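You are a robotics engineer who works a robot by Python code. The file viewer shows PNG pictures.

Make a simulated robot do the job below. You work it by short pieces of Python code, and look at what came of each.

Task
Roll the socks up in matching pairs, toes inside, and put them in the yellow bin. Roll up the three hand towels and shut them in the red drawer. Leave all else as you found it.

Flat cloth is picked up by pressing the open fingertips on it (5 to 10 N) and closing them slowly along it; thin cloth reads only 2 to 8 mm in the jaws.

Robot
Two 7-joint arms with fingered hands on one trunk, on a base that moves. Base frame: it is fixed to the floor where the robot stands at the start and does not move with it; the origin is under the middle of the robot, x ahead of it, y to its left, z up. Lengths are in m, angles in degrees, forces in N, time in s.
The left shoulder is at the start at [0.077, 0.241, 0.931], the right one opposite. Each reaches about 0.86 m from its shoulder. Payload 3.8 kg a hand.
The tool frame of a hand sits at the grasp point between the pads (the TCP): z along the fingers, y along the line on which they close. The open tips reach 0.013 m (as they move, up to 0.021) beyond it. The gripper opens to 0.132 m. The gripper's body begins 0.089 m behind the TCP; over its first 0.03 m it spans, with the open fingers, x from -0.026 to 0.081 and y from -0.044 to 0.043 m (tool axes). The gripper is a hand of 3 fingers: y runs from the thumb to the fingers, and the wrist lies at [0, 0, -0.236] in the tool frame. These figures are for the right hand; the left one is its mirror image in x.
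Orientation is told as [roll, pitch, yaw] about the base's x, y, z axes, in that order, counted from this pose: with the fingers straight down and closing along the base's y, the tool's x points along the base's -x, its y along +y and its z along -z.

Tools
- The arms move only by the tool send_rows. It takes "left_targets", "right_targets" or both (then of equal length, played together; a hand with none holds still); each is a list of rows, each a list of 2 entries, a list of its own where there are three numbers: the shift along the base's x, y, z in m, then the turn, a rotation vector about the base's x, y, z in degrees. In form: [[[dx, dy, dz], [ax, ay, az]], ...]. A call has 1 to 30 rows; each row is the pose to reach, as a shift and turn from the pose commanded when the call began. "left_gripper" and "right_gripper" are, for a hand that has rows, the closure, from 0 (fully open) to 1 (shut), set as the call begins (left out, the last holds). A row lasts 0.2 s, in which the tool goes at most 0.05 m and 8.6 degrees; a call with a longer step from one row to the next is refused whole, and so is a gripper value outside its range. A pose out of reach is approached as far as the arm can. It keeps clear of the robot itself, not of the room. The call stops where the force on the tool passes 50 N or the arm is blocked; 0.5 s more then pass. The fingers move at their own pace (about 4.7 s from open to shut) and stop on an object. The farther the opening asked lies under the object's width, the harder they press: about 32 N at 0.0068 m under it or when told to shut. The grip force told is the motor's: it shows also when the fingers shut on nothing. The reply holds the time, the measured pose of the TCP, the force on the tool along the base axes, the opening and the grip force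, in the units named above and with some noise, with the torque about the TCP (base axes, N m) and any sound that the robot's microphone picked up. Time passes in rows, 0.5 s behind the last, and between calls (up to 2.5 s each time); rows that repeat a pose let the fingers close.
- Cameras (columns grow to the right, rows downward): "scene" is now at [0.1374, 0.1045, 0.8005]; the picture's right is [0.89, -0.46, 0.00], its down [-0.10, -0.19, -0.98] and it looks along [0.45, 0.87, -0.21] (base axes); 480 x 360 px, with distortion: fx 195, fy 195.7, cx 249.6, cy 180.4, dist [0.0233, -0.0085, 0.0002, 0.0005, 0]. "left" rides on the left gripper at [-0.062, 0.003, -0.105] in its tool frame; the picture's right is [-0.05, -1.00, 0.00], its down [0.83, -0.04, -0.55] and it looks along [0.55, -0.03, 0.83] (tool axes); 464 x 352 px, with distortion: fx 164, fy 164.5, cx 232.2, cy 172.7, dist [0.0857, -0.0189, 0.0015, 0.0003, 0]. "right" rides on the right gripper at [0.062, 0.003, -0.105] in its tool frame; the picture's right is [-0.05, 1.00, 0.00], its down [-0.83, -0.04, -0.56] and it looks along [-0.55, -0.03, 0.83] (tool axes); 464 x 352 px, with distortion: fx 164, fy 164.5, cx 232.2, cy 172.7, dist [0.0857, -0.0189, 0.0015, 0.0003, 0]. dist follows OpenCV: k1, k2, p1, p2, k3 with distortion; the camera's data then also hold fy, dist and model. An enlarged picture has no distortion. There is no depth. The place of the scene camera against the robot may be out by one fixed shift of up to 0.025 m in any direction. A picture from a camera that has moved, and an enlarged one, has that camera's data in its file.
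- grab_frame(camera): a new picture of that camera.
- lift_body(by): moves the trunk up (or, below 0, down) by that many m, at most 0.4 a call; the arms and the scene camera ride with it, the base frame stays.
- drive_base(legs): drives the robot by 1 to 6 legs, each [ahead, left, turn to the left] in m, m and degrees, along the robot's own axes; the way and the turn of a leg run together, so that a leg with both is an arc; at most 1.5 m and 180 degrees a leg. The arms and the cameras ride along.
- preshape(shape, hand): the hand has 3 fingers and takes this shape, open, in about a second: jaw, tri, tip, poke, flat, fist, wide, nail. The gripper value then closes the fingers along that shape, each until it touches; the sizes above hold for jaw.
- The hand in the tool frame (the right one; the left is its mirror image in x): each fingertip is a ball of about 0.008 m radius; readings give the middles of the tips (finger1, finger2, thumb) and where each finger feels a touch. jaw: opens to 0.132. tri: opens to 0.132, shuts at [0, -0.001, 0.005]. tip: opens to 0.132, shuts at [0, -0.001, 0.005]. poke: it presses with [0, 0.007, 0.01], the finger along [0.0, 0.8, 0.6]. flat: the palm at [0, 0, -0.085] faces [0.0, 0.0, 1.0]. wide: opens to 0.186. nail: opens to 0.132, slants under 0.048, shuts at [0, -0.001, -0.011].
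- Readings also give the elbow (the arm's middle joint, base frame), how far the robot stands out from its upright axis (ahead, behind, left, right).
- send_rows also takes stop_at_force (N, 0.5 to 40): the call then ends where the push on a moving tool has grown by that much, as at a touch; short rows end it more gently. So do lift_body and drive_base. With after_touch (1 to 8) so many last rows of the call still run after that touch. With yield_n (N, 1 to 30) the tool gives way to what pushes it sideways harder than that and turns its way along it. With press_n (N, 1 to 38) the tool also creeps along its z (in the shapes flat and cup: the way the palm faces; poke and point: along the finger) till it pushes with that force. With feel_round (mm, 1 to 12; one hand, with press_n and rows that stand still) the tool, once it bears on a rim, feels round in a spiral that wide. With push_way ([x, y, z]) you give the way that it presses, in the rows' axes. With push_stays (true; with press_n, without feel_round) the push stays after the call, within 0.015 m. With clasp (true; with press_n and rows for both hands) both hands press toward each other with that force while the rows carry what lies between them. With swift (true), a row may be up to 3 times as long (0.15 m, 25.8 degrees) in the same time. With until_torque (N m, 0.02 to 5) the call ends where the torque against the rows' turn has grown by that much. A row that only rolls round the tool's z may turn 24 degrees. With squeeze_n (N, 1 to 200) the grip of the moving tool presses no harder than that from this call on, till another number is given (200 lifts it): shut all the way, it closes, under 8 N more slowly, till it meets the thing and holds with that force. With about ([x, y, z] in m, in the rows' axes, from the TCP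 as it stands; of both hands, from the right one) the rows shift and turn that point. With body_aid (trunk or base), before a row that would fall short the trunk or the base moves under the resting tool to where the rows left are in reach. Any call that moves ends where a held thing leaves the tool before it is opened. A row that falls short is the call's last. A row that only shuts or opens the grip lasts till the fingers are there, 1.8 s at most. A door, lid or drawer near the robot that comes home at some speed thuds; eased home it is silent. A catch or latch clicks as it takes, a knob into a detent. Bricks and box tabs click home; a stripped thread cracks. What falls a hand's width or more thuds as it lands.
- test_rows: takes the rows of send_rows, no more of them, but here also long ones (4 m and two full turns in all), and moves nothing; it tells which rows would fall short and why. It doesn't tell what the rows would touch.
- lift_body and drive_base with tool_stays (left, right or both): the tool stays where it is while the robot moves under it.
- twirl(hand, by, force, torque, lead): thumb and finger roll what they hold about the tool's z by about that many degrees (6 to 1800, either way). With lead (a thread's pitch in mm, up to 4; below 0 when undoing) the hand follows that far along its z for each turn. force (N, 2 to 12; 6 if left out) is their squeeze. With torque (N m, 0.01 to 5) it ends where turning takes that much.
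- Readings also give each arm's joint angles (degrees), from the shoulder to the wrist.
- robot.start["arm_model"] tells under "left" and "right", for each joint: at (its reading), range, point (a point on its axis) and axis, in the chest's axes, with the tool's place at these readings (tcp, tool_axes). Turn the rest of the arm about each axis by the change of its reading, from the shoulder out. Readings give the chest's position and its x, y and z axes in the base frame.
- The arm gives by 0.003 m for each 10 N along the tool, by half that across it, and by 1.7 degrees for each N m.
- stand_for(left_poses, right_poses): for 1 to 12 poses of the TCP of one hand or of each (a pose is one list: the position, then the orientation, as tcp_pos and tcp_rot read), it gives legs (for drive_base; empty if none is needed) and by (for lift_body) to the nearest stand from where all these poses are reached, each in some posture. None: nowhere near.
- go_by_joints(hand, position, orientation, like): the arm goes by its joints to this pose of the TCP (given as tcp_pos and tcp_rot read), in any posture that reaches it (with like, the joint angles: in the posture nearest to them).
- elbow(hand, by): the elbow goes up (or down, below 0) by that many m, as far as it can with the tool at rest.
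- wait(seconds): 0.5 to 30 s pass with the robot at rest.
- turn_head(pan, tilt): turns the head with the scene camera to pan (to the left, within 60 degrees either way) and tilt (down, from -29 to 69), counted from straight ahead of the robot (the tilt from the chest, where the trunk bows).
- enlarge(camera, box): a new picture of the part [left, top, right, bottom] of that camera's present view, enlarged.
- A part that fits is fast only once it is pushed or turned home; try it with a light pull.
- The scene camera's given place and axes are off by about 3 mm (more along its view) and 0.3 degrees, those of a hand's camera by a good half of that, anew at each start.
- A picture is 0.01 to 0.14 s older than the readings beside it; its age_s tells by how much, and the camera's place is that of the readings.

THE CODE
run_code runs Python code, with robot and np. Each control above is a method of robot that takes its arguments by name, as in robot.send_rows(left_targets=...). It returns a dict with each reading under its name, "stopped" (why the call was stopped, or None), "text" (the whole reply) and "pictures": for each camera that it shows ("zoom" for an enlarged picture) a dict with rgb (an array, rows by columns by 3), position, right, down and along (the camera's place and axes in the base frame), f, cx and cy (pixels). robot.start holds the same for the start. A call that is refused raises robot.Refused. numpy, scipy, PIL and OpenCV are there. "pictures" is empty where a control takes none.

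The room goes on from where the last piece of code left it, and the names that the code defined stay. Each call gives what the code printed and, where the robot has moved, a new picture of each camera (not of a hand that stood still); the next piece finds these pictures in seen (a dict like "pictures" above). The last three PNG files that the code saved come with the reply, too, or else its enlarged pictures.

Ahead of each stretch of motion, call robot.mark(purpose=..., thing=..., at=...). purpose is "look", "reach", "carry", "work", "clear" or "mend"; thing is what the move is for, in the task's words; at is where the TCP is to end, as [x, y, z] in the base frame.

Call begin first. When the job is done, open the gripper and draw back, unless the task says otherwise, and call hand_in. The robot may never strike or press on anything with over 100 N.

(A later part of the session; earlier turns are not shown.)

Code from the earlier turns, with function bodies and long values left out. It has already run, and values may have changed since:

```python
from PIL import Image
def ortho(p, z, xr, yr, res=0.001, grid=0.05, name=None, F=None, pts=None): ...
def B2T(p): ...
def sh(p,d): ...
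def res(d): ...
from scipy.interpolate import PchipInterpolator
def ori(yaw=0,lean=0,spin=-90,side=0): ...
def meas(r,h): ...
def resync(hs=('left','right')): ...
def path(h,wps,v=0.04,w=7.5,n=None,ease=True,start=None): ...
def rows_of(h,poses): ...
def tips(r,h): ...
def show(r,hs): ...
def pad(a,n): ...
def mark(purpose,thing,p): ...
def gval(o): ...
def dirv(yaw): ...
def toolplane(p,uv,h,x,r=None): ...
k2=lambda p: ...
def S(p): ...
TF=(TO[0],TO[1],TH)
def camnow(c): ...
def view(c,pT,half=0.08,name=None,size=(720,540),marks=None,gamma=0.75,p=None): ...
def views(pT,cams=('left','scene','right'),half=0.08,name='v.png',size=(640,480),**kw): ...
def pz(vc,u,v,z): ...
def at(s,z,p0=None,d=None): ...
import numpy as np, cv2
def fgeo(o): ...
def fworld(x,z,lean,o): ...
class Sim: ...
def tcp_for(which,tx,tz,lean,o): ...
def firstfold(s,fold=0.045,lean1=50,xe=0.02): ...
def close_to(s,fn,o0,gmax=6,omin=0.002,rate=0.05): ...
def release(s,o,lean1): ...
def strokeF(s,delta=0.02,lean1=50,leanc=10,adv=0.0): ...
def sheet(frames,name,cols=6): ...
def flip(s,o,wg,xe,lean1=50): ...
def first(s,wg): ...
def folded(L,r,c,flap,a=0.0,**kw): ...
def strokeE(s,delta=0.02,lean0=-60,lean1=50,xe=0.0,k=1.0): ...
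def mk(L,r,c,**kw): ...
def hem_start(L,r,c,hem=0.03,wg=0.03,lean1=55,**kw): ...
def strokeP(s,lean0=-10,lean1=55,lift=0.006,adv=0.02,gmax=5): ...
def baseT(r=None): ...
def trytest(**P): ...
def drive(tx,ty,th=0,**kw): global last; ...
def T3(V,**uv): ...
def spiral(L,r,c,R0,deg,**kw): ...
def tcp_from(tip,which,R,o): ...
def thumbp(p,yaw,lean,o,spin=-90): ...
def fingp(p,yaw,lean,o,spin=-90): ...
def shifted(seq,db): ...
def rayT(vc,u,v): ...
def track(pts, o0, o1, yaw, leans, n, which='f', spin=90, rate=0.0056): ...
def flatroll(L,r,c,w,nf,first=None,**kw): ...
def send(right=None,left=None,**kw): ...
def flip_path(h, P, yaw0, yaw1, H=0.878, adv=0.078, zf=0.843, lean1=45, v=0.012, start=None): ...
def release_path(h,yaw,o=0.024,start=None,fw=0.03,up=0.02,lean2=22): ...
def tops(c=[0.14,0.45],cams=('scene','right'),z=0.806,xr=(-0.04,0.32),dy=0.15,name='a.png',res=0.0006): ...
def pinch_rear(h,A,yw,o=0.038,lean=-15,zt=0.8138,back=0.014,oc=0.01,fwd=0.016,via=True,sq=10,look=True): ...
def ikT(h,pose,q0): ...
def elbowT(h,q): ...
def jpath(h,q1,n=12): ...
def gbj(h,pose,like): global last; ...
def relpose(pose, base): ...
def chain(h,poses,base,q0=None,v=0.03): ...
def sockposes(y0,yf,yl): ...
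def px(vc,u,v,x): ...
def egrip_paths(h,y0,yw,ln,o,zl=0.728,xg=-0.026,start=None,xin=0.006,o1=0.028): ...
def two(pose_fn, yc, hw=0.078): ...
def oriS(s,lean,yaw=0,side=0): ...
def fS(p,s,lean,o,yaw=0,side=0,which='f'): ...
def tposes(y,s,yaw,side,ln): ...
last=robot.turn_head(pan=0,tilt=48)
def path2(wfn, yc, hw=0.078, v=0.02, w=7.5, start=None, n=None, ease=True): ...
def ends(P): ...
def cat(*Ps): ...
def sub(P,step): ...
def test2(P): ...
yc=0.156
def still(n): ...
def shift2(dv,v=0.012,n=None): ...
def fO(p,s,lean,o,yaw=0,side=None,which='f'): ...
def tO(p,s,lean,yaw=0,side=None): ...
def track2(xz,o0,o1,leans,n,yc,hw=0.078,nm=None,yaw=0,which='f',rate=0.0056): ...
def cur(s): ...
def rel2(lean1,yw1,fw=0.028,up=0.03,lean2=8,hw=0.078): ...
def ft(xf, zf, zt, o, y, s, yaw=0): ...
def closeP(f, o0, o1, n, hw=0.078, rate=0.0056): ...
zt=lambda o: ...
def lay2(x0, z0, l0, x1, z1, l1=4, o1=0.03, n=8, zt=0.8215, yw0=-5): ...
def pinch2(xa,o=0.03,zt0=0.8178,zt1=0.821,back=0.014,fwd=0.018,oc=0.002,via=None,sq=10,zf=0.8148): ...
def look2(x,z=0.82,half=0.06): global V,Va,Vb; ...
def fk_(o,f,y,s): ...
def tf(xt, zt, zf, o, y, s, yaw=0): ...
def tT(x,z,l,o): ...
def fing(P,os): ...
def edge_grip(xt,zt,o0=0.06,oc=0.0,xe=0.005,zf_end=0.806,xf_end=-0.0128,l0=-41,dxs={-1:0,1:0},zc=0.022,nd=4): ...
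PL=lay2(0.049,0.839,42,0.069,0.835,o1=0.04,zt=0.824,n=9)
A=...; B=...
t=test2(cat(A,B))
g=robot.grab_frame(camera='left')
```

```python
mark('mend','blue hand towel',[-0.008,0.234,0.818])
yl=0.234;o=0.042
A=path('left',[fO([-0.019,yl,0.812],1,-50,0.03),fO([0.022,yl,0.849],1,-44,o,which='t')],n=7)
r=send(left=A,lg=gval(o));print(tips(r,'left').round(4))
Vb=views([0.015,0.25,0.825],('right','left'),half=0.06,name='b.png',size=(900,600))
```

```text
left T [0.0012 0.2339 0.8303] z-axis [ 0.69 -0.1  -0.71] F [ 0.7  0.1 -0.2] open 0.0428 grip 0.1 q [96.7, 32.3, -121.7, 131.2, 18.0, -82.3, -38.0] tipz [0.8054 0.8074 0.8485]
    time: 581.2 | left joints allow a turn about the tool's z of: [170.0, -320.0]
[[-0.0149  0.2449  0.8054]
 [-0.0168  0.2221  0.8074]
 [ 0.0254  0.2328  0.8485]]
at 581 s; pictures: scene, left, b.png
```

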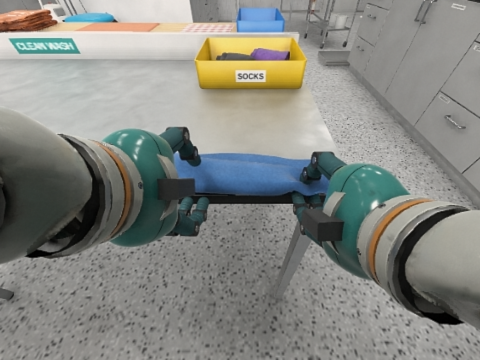

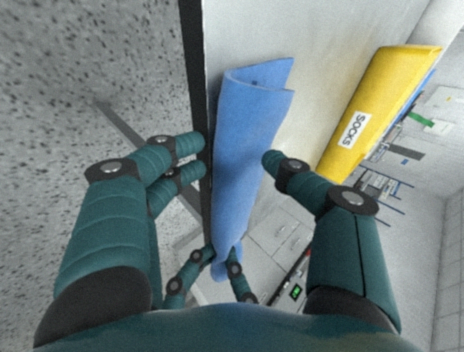

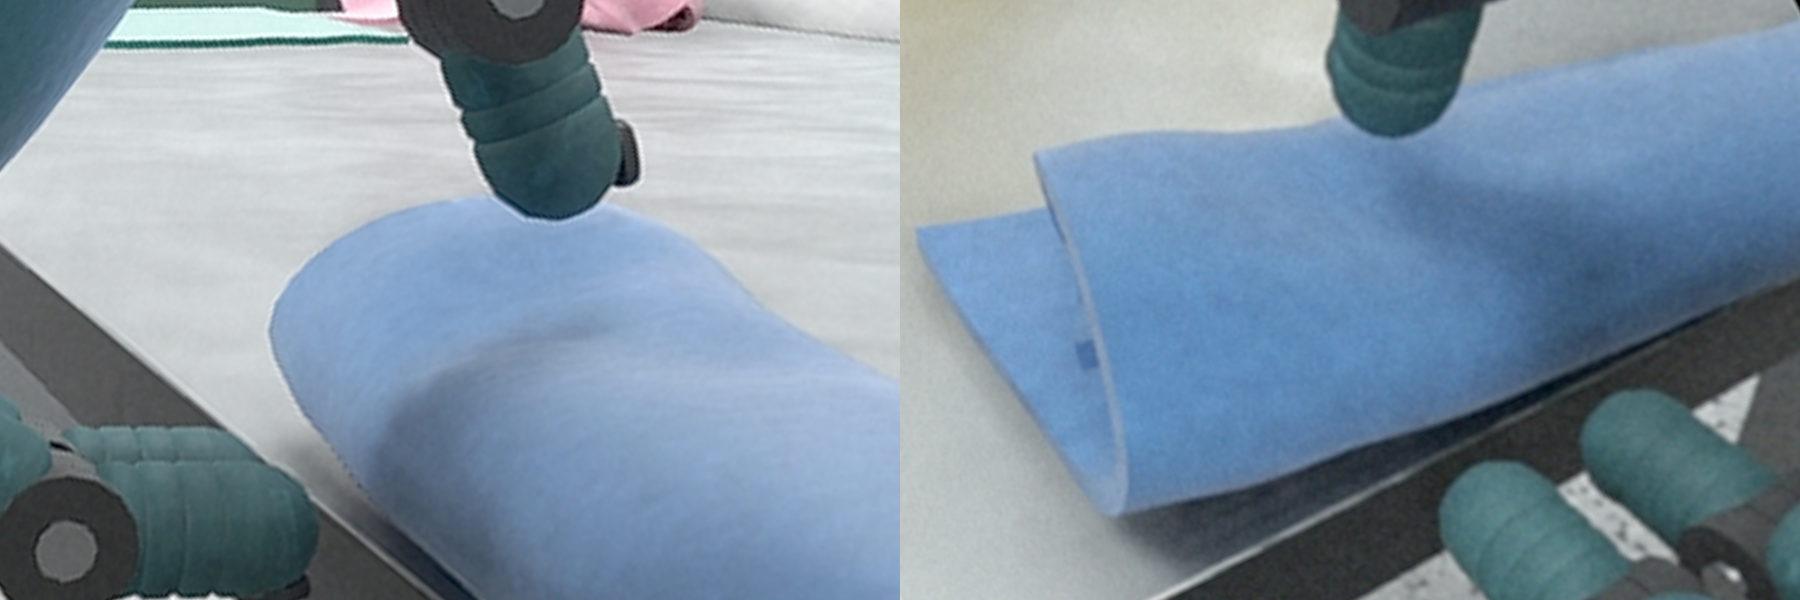

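```python
A=path('left',[fO([0.026,yl,0.84],1,-40,o,which='t'),fO([0.026,yl,0.828],1,-40,o,which='t')],n=3)
A2=path('left',[fO([0.006,yl,0.828],1,-48,o,which='t')],n=3,start=A[-1])
n=9;K=np.array([[0,0.006,0.828,-48],[3,0.005,0.828,-50],[6.5,0.0005,0.8265,-50],[9,0.0,0.8265,-50]]);ipK=PchipInterpolator(K[:,0],K[:,1:])
B=[fO([ipK(i)[0],yl,ipK(i)[1]],1,ipK(i)[2],max(0.005,o-0.0056*i),which='t') for i in range(1,n+1)]
fing(A+A2,[o]*6);fing(B,[max(0.005,o-0.0056*i) for i in range(1,n+1)])
r=send(left=A+A2,quiet=True)
r=send(left=B,lg=1.0,squeeze_n=7);print(tips(r,'left').round(4))
Vb=views([0.005,0.25,0.82],('right','left'),half=0.06,name='b.png',size=(900,600))
```

```text
[-0.015  0.234  0.804] [0.028 0.234 0.845]
[-0.015  0.234  0.8  ] [0.029 0.234 0.838]
[-0.015  0.234  0.788] [0.029 0.234 0.827]
[-0.02   0.234  0.786] [0.023 0.234 0.827]
[-0.025  0.234  0.784] [0.016 0.234 0.827]
[-0.029  0.234  0.782] [0.009 0.234 0.827]
[-0.025  0.234  0.786] [0.009 0.234 0.827]
[-0.021  0.234  0.79 ] [0.009 0.234 0.827]
[-0.018  0.234  0.794] [0.008 0.234 0.827]
[-0.016  0.234  0.798] [0.007 0.234 0.827]
[-0.014  0.234  0.802] [0.006 0.234 0.826]
[-0.011  0.234  0.805] [0.004 0.234 0.825]
[-0.01   0.234  0.808] [0.004 0.234 0.825]
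[-0.01   0.234  0.808] [0.003 0.234 0.825]
[-0.01   0.234  0.808] [0.003 0.234 0.825]
left T [-0.0066  0.2338  0.8201] z-axis [ 0.76 -0.1  -0.64] F [ 0.5 -0.1  0.1] open 0.0012 grip 7.4 q [92.4, 28.3, -124.0, 130.4, 11.1, -91.0, -35.6] tipz [0.811  0.8113 0.831 ]
    time: 585.2 | left joints allow a turn about the tool's z of: [170.0, -330.0]
[[-0.0053  0.246   0.811 ]
 [-0.0067  0.2215  0.8113]
 [ 0.0099  0.2335  0.831 ]]
at 585 s; pictures: scene, left, b.png
```

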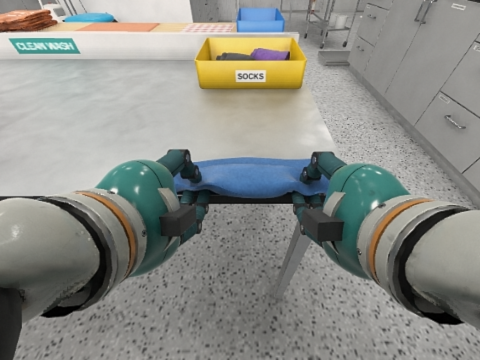

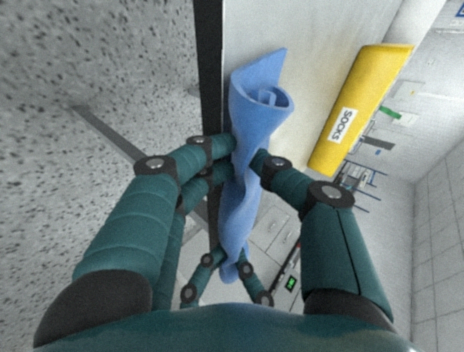

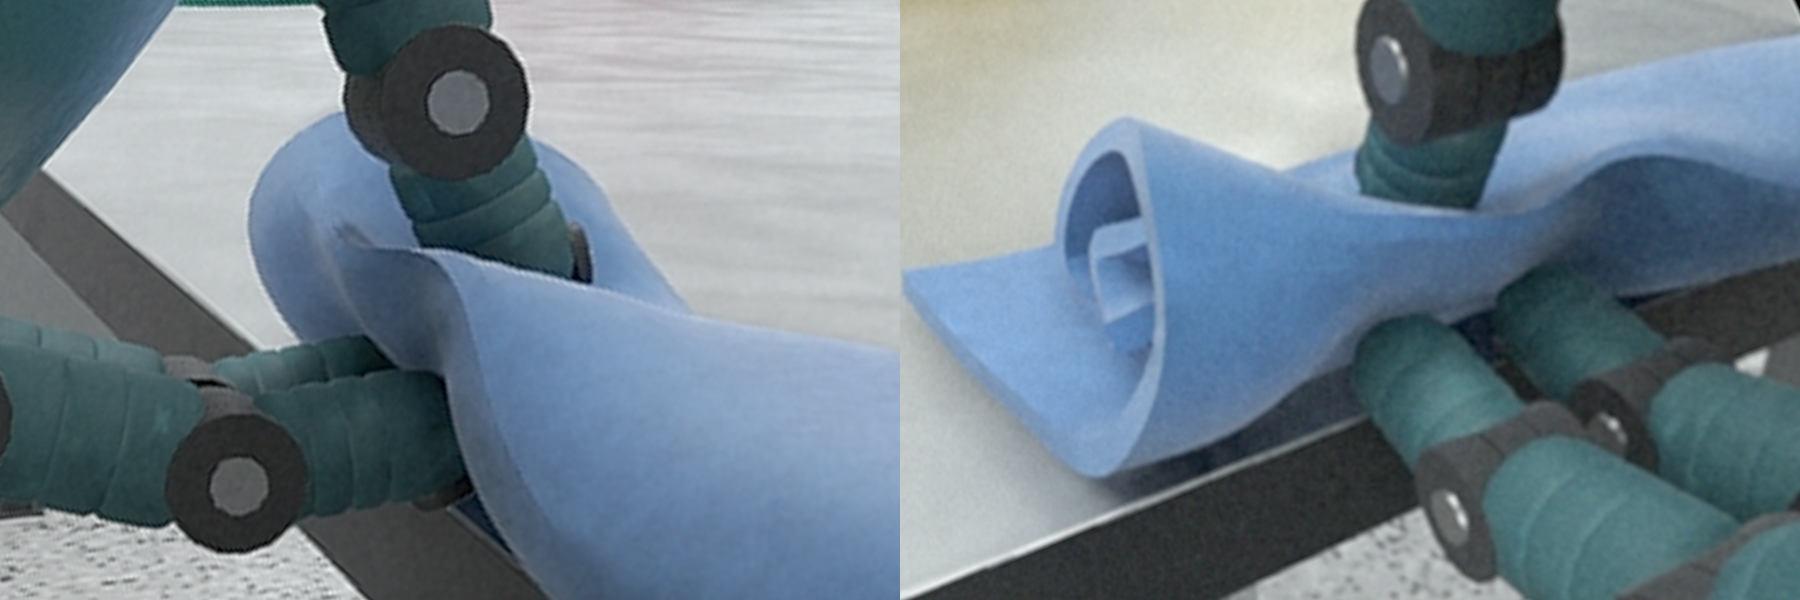

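```python
PF=path2(lambda y,s:[tO([-0.006,y,0.836],s,-38),tO([0.009,y,0.851],s,-10),tO([0.029,y,0.856],s,18,-2),tO([0.047,y,0.850],s,36,-4),tO([0.057,y,0.842],s,42,-5)],yc,v=0.013,w=8)
t=trytest(**PF);print(t,len(PF['right']))
if t=='OK':
    mark('work','blue hand towel',PF['right'][-1][0])
    r=send(**PF)
    look2(0.05,0.825,0.06)
```

```text
OK 13
right T [0.0539 0.078  0.8419] z-axis [-0.65  0.16 -0.74] F [-1.3  1.2  1.5] open 0.0009 grip 7.1 q [89.1, 22.3, -105.2, 39.4, 140.6, -95.9, -147.1] tipz [0.8418 0.8433 0.8293]
left T [0.0598 0.2338 0.8419] z-axis [-0.66 -0.16 -0.74] F [ 0.1 -0.3  0.5] open 0.0002 grip 7.3 q [87.9, 17.7, -101.6, 31.7, 137.9, -99.3, -147.2] tipz [0.8409 0.8423 0.8289]
    time: 588.5 | left joints allow a turn about the tool's z of: [20.0, -320.0] | right joints allow a turn about the tool's z of: [320.0, -30.0]
at 589 s; pictures: scene, right, left, v.png, a.png, b.png
```

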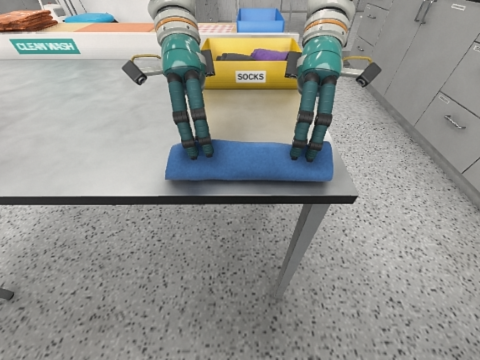

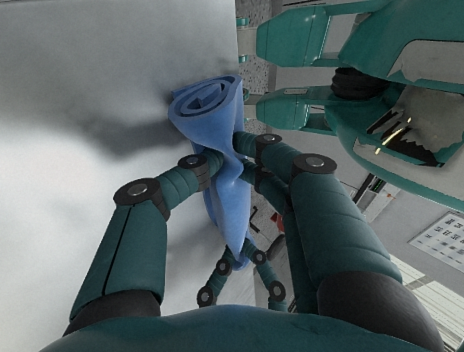

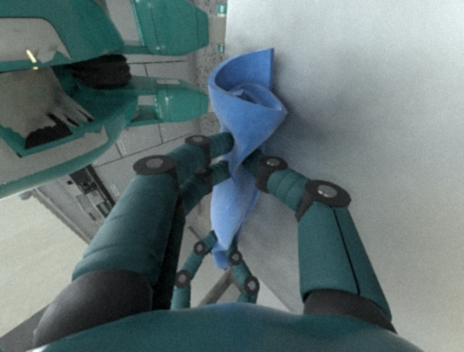

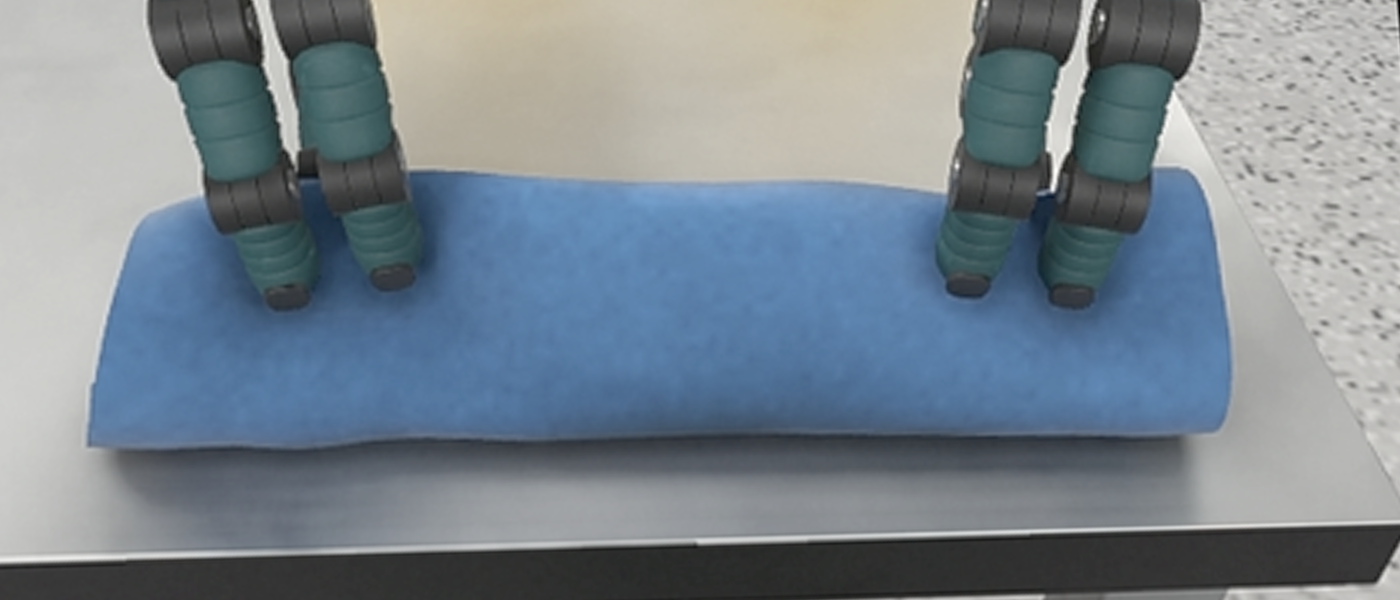

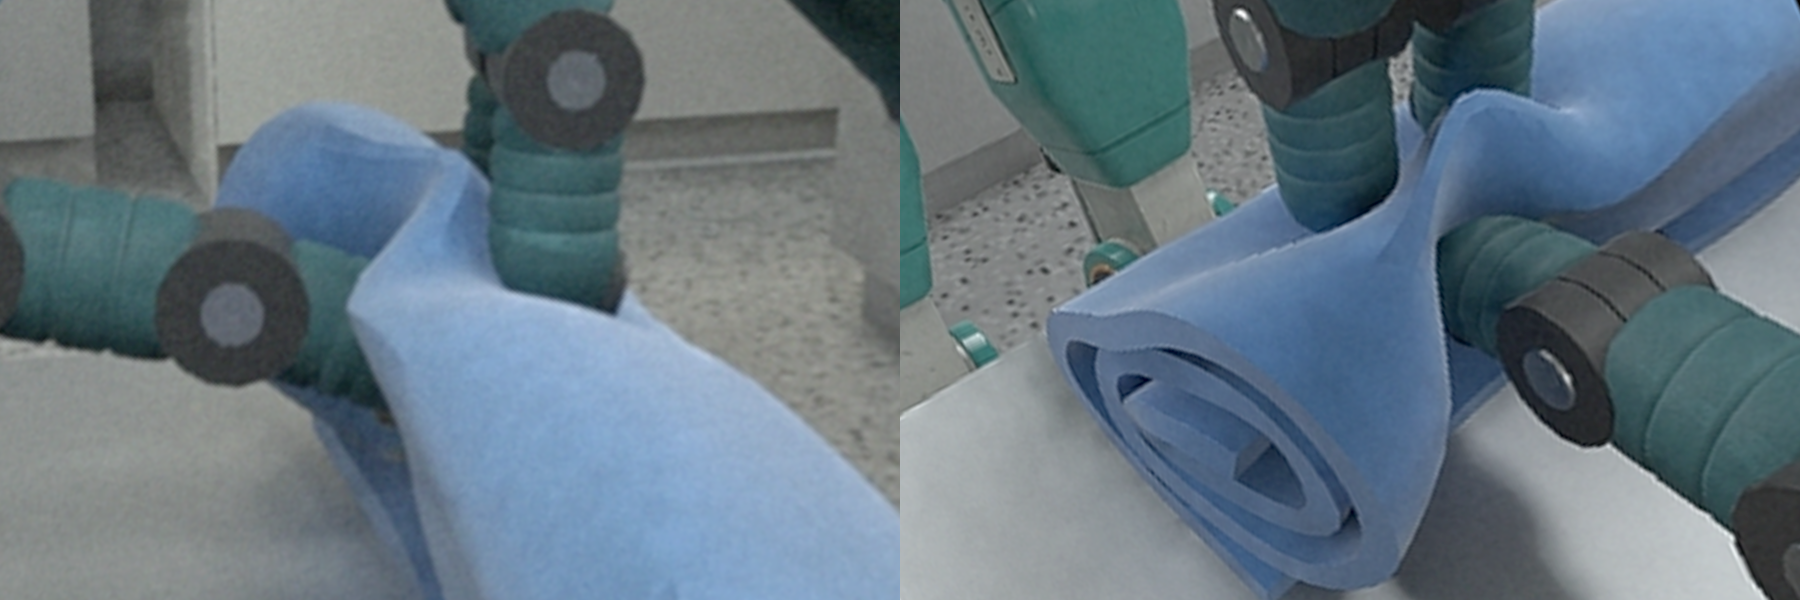

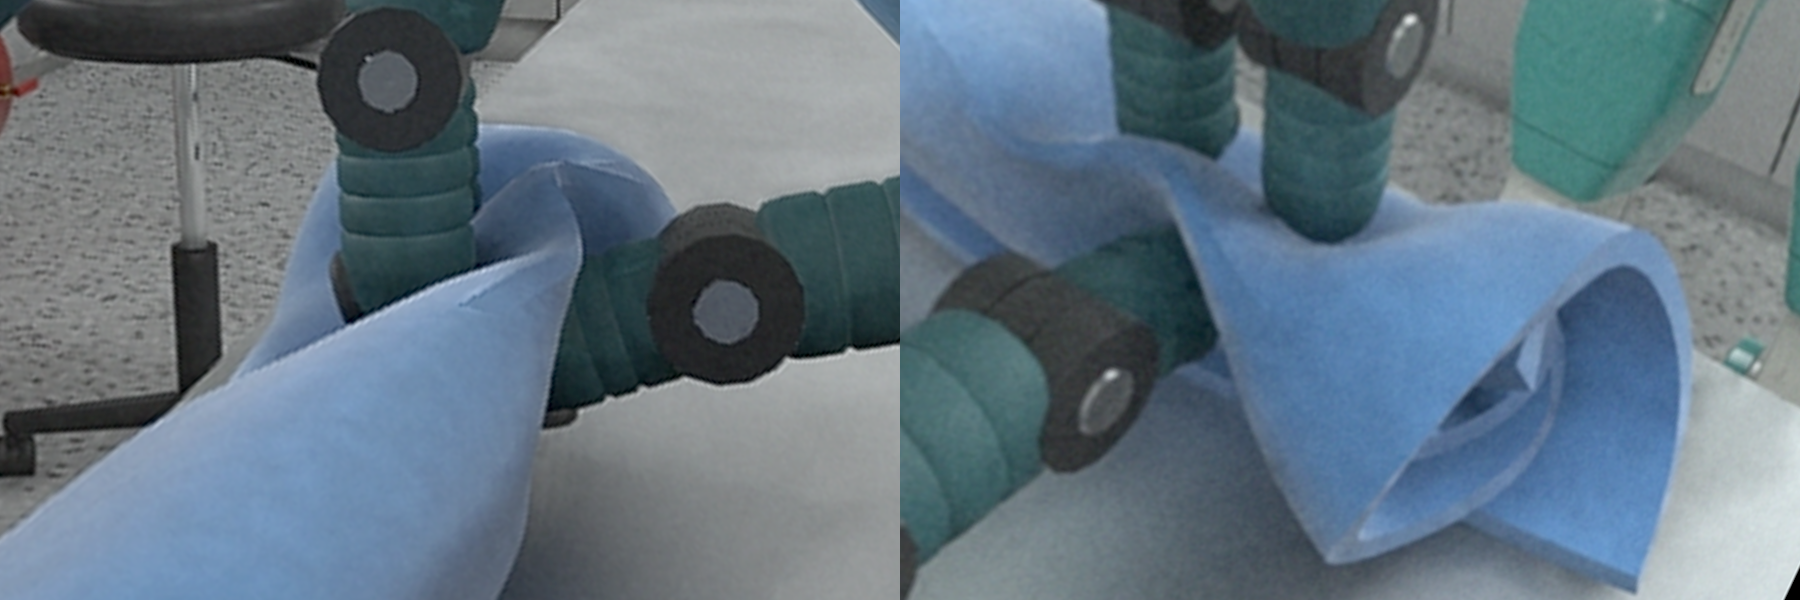

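```python
PL=lay2(0.049,0.842,42,0.061,0.84,o1=0.042,zt=0.826,n=9)
t=trytest(**PL);print(t)
if t=='OK':
    mark('clear','blue hand towel',[0.08,0.078,0.9])
    r=send(**PL,rg=gval(0.042),lg=gval(0.042))
    if r['right_opening']>0.039 and r['left_opening']>0.039:
        PU=path2(lambda y,s:[fO([0.06,y,0.862],s,2,0.042),fO([0.05,y,0.895],s,-12,0.042)],yc,v=0.018)
        r=send(**PU)
    look2(0.06,0.82,0.07)
    tops([0.12,0.156],('right','left'),z=0.82,xr=(-0.03,0.22),dy=0.16,name='v.png',res=0.0004)
```

```text
OK
right T [0.087  0.077  0.8425] z-axis [-0.07  0.1  -0.99] F [-1.2  0.8  0.9] open 0.043 grip 0.1 q [101.8, 40.5, -110.1, 87.0, 111.3, -53.6, -123.6] tipz [0.8387 0.8401 0.8371]
left T [0.0942 0.2338 0.842 ] z-axis [-0.07 -0.1  -0.99] F [ 0.3  0.2 -0.1] open 0.0414 grip 0.1 q [103.4, 36.8, -112.1, 83.6, 114.7, -52.7, -124.1] tipz [0.838  0.8398 0.8361]
    time: 590.7 | left joints allow a turn about the tool's z of: [50.0, -320.0] | right joints allow a turn about the tool's z of: [320.0, -50.0]
right T [0.0746 0.0767 0.9058] z-axis [ 0.21  0.1  -0.97] F [-0.7  0.8  0.9] open 0.043 grip 0.1 q [115.9, 47.1, -117.5, 109.4, 90.0, -43.4, -97.2] tipz [0.8927 0.8952 0.909 ]
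left T [0.0804 0.2334 0.905 ] z-axis [ 0.21 -0.1  -0.97] F [ 0.3  0.  -0.5] open 0.0414 grip 0.1 q [119.0, 42.4, -120.9, 106.5, 94.3, -40.1, -97.0] tipz [0.893  0.8948 0.9077]
    time: 592.1 | left joints allow a turn about the tool's z of: [70.0, -290.0] | right joints allow a turn about the tool's z of: [270.0, -70.0]
at 592 s; pictures: scene, right, left, a.png, b.png, v.png
```

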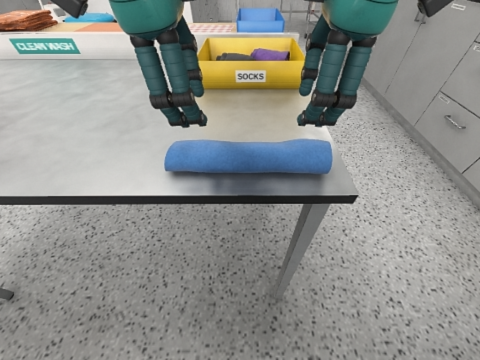

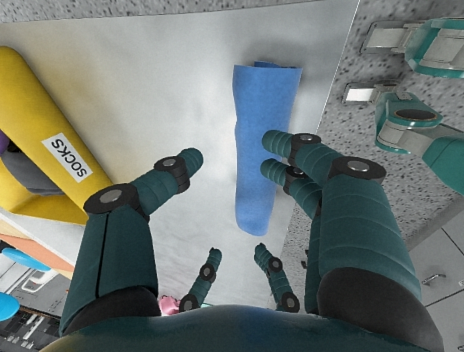

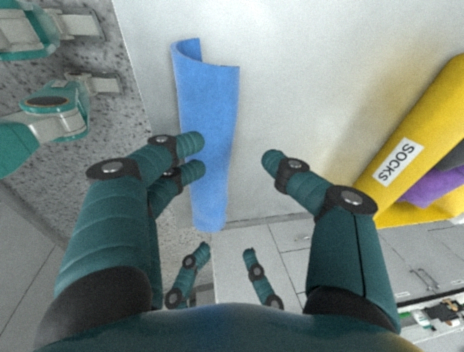

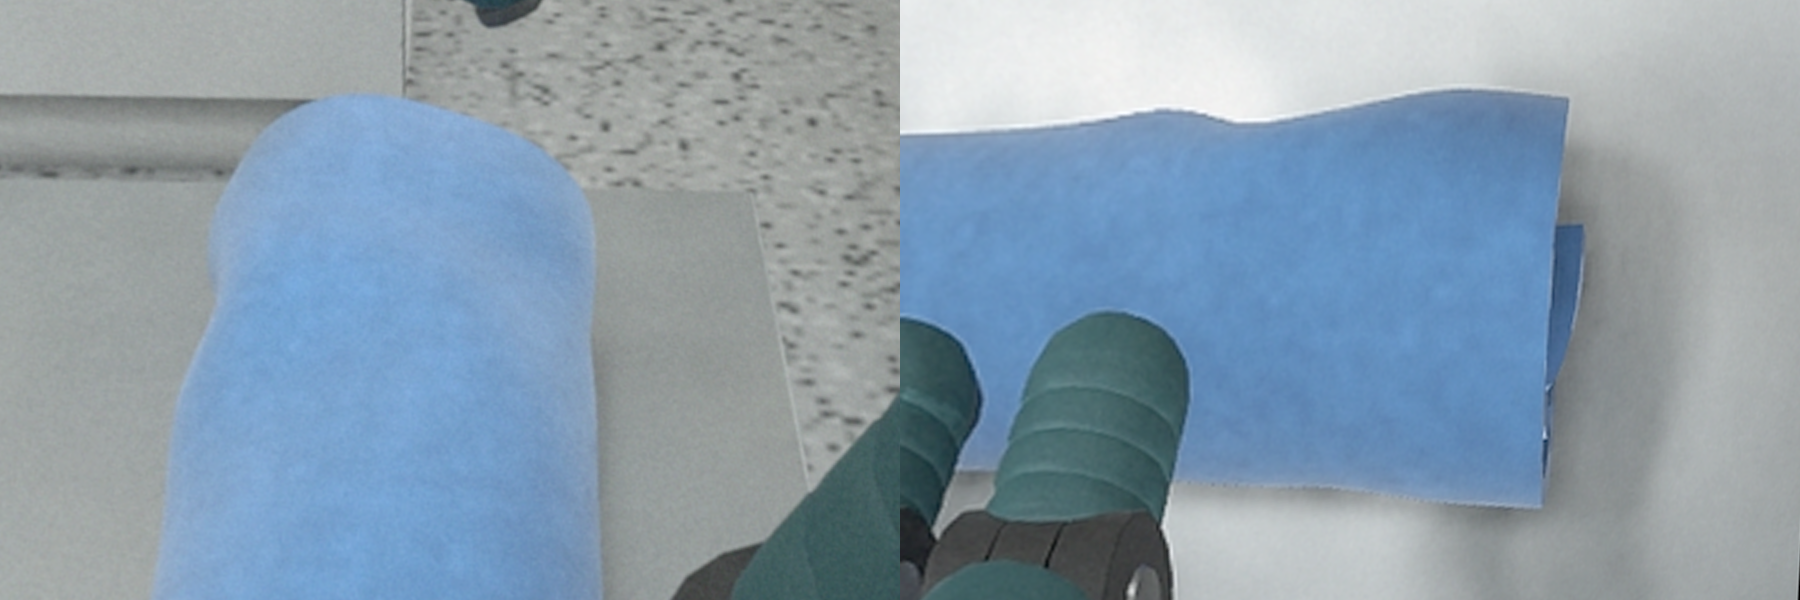

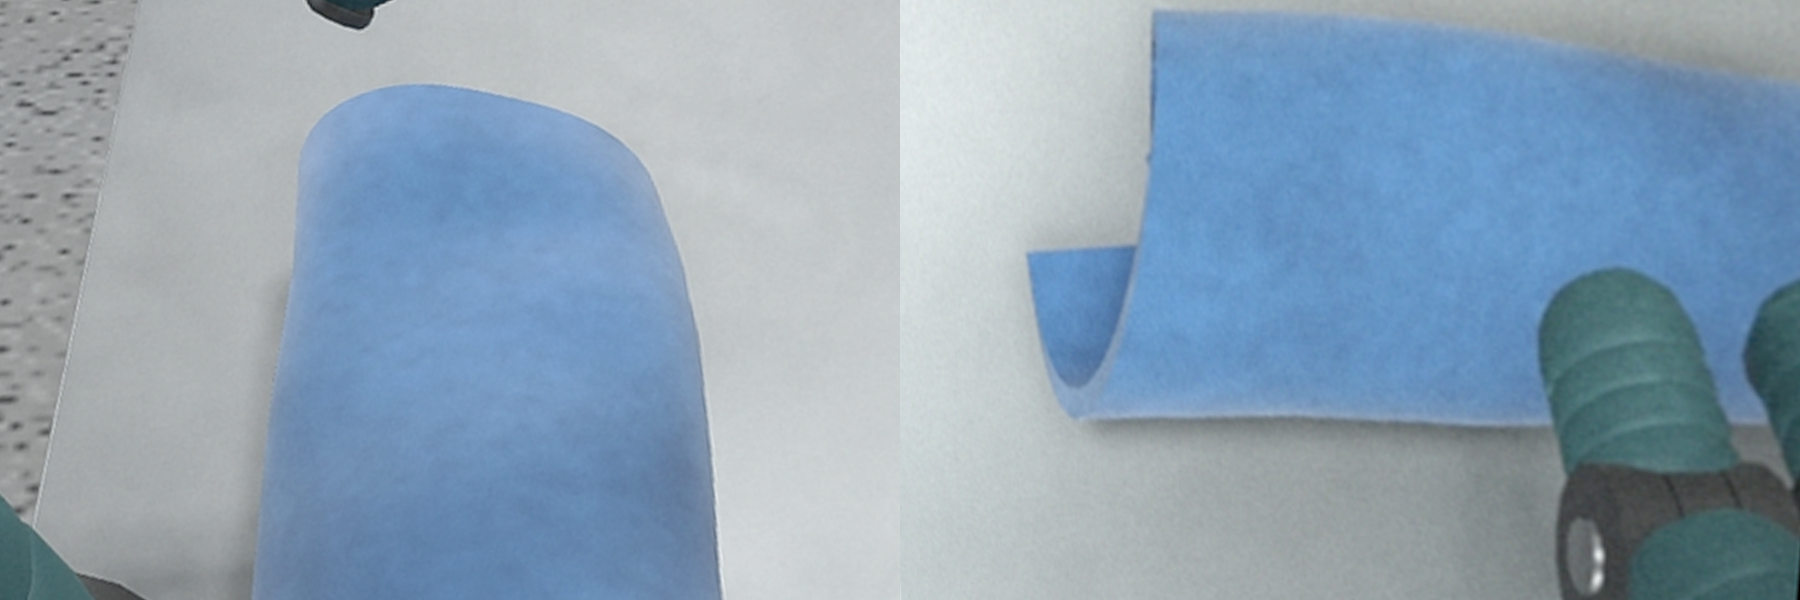

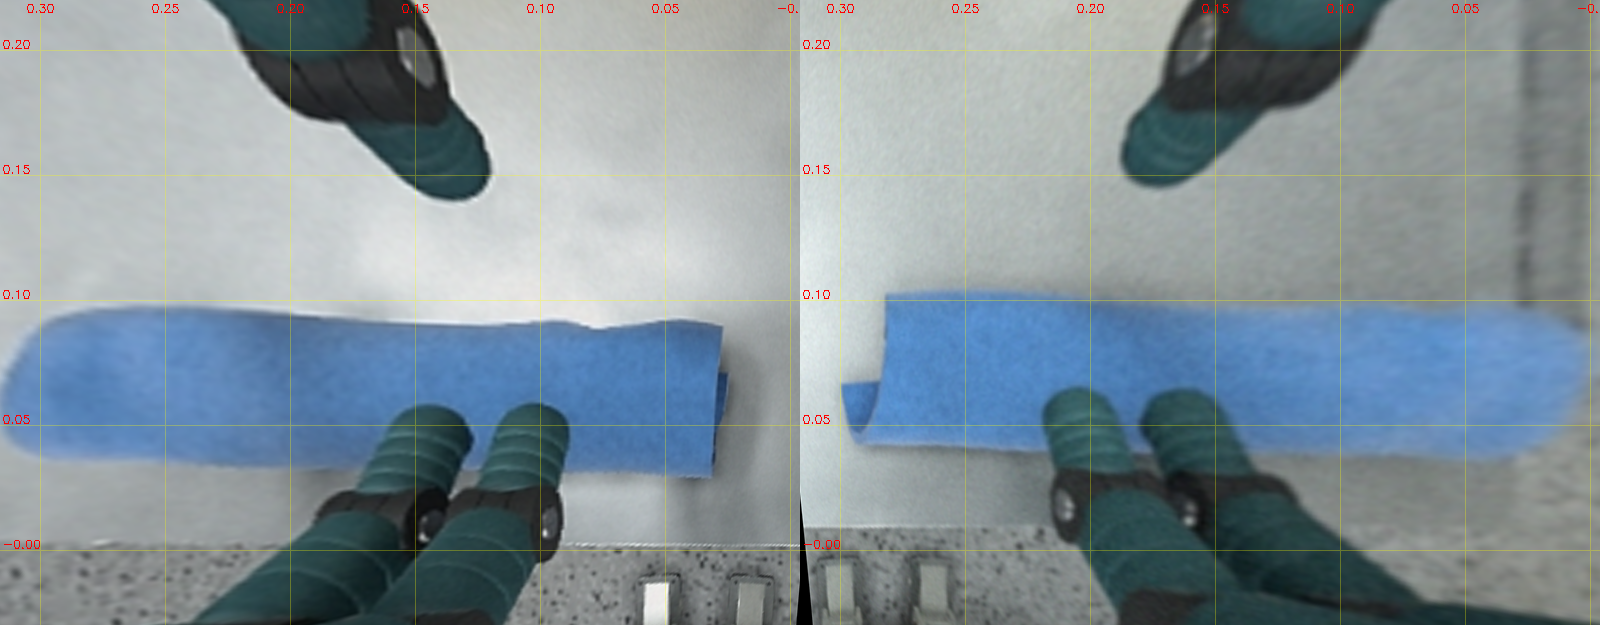

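```python
print(last['stands out'],baseT())
try:
    V=views([-0.3,1.6,0.3],('right',),half=0.9,name='v.png',size=(1000,800))
    V2=views([-0.1,1.0,0.5],('left',),half=0.9,name='a.png',size=(1000,800))
except Exception as e: print(e)
print(robot.start['text'][:600])
print(B2T(np.zeros(3)))
```

```text
[0.52, 0.28, 0.37, 0.4] (array([-0.3866558 ,  0.16373705,  0.        ]), -0.1999999999999993)
left no view -78 is not a number from 0 to 352
need at least one array to concatenate
time: 0.0
left_tcp_pos: [0.2944, 0.4158, 0.8109]
left_tcp_rot: [0.1, -0.1, 0.3]
left_ft_force: [0.0, 0.0, 0.0]
left_torque: [0.0, 0.0, 0.0]
left_opening: 0.1318
left_grip_force: 0.2
left_shape: jaw
left_fingertips: [[-0.0129, 0.0735, 0.0048], [0.0116, 0.0739, 0.0057], [-0.0002, -0.0754, 0.0042]]
left_joint angles: [-46.0, 84.0, 99.5, 133.2, -68.6, 97.2, -56.1]
left_elbow: [0.0338, 0.555, 0.9989]
right_tcp_pos: [0.4368, 0.0037, 0.8488]
right_tcp_rot: [0.2, -0.3, 0.0]
right_ft_force: [0.0, 0.0, 0.0]
right_torque: [0.0, 0.0, 0.0]
right_opening: 0.1318
right_grip_force: 0.0
right_shape: jaw
right_
[-0.47640322  0.3546096   0.        ]
at 592 s; pictures: v.png
```

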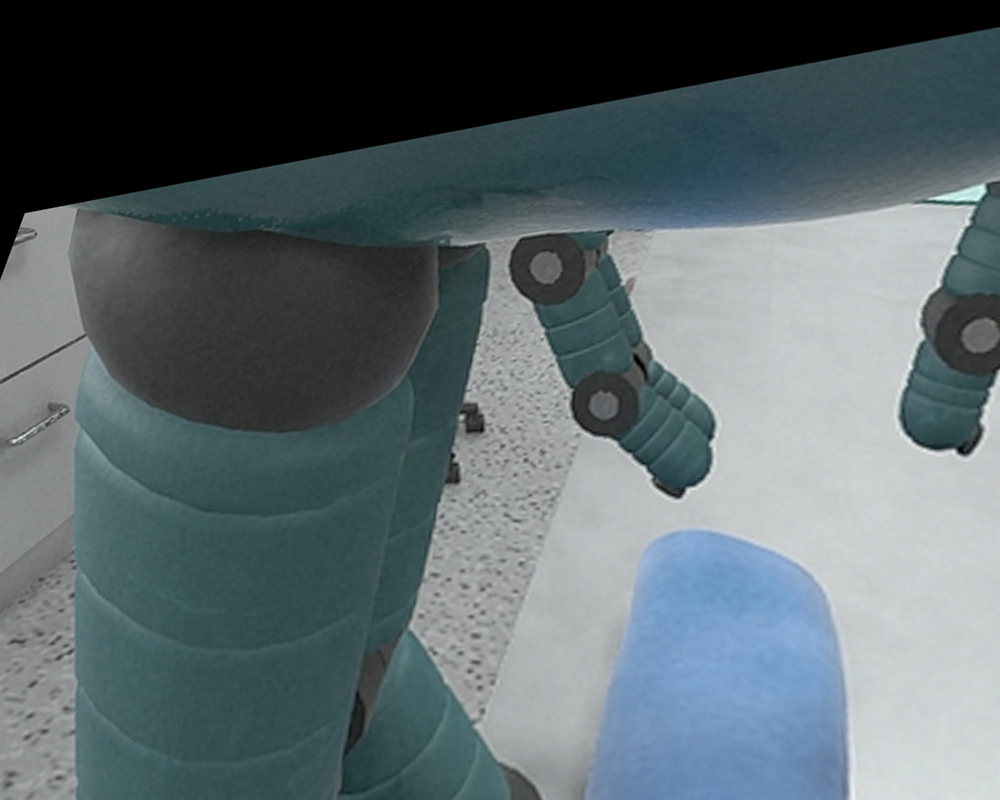

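```python
print(pz(V['right'],453,482,0),pz(V['right'],475,430,0),pz(V['right'],30,585,0))
```

```text
[-0.4529  1.8237  0.    ] [-0.4697  2.0916  0.    ] [-1.0911  1.2822  0.    ]
at 592 s; pictures: none, as the robot has not moved
```

```python
mark('reach','green hand towel',[0.08,1.067,0.9])
r=drive(-0.387,1.15)
tops([0.2,1.145],cams=('scene','left','right'),z=0.805,xr=(-0.05,0.6),dy=0.2,name='a.png',res=0.00065)
V=views([0.43,1.17,0.83],('scene',),half=0.2,name='v.png',size=(1200,800))
```

```text
base [-0.384  1.138  0.   ] 0.0 None
at 601 s; pictures: scene, right, left, a.png, v.png
```

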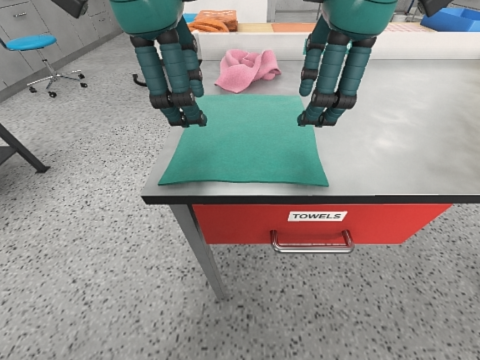

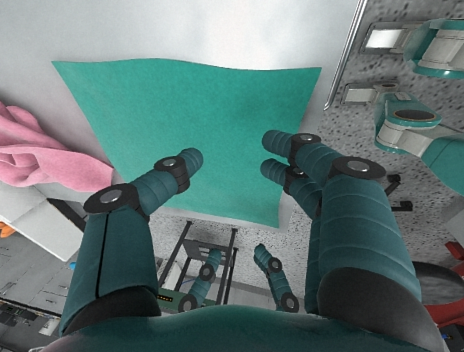

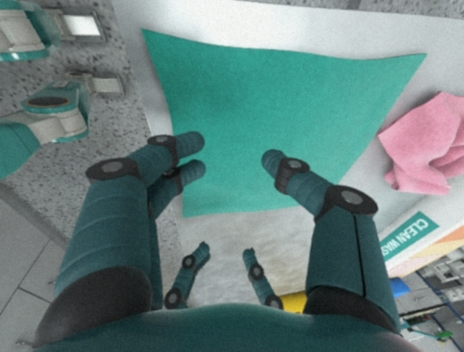

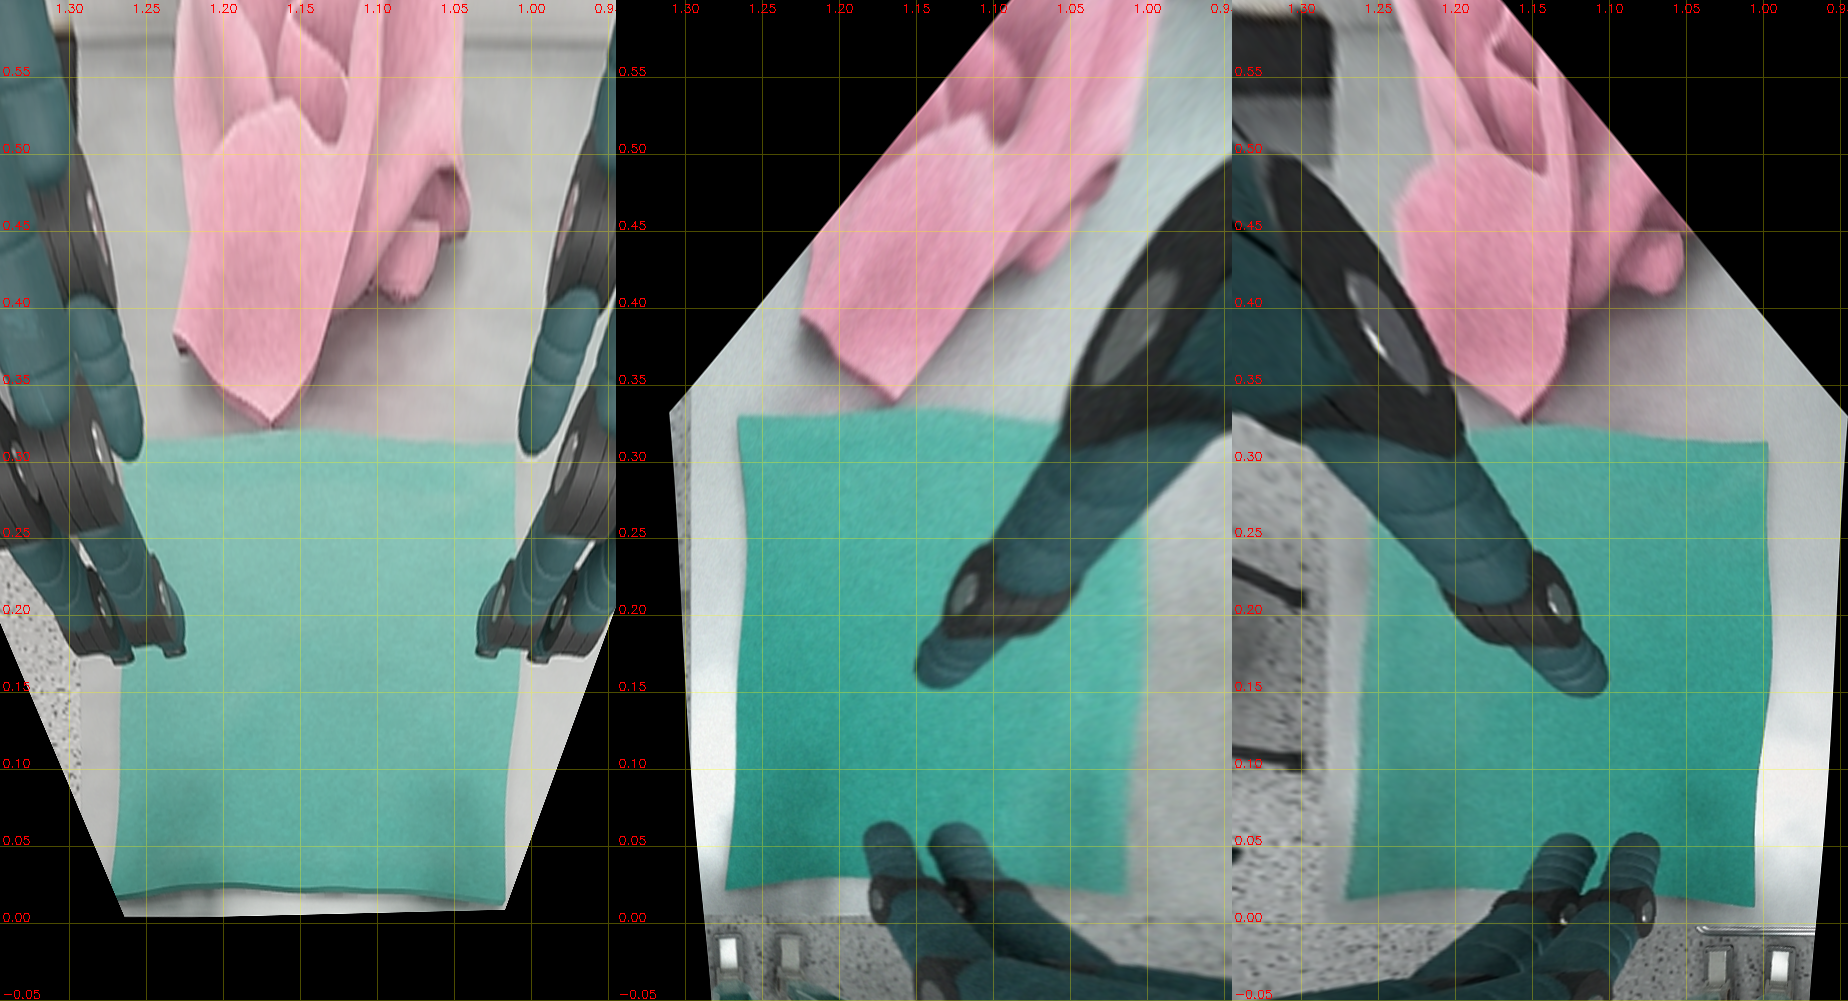

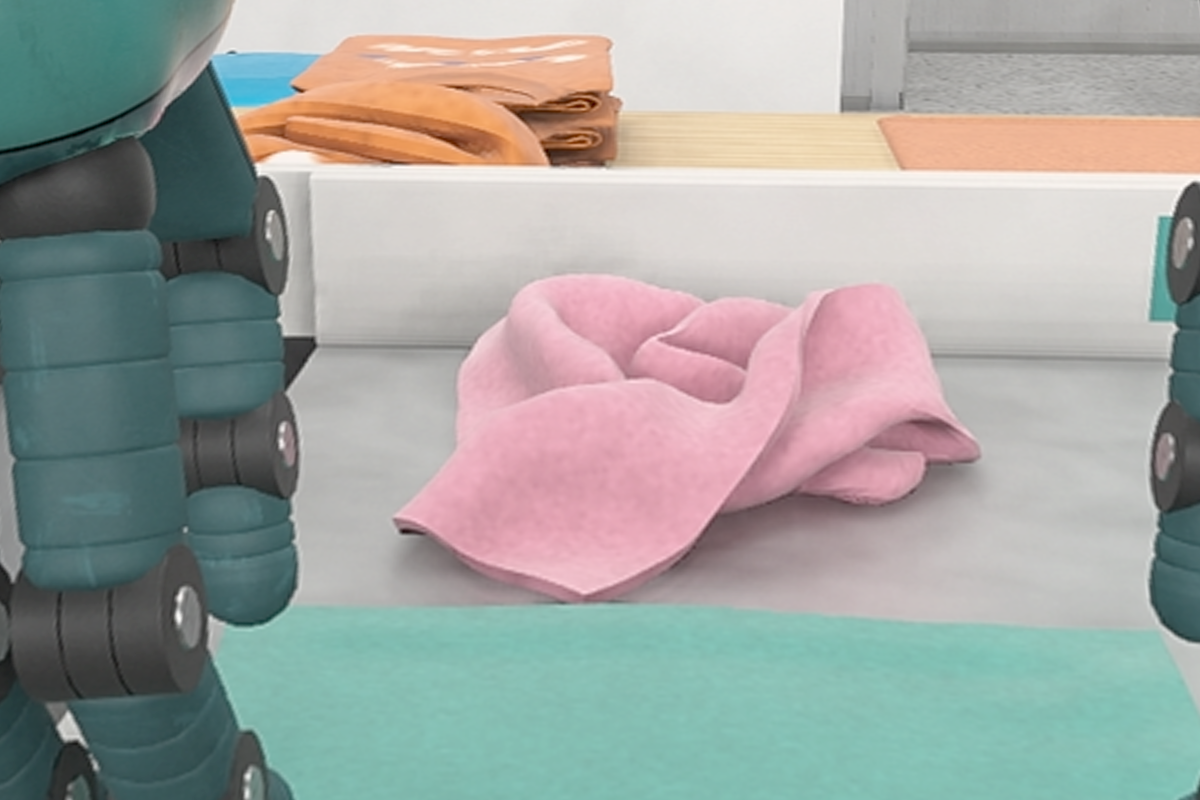

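```python
yc=1.14
def edge_chk(ys,name='a.png'):
    ims=[]
    for c,y in ys:
        v=view(c,[0.0,y,0.8005],0.06,size=(800,800))
        ims.append(ortho(v,0.8005,(-0.04,0.04),(y-0.04,y+0.04),res=0.00013,grid=0.01,F=TF))
    Image.fromarray(np.hstack(ims)).save(name)
edge_chk([('left',1.25),('scene',1.14),('right',1.02)])
```

```text
at 601 s; pictures: a.png
```

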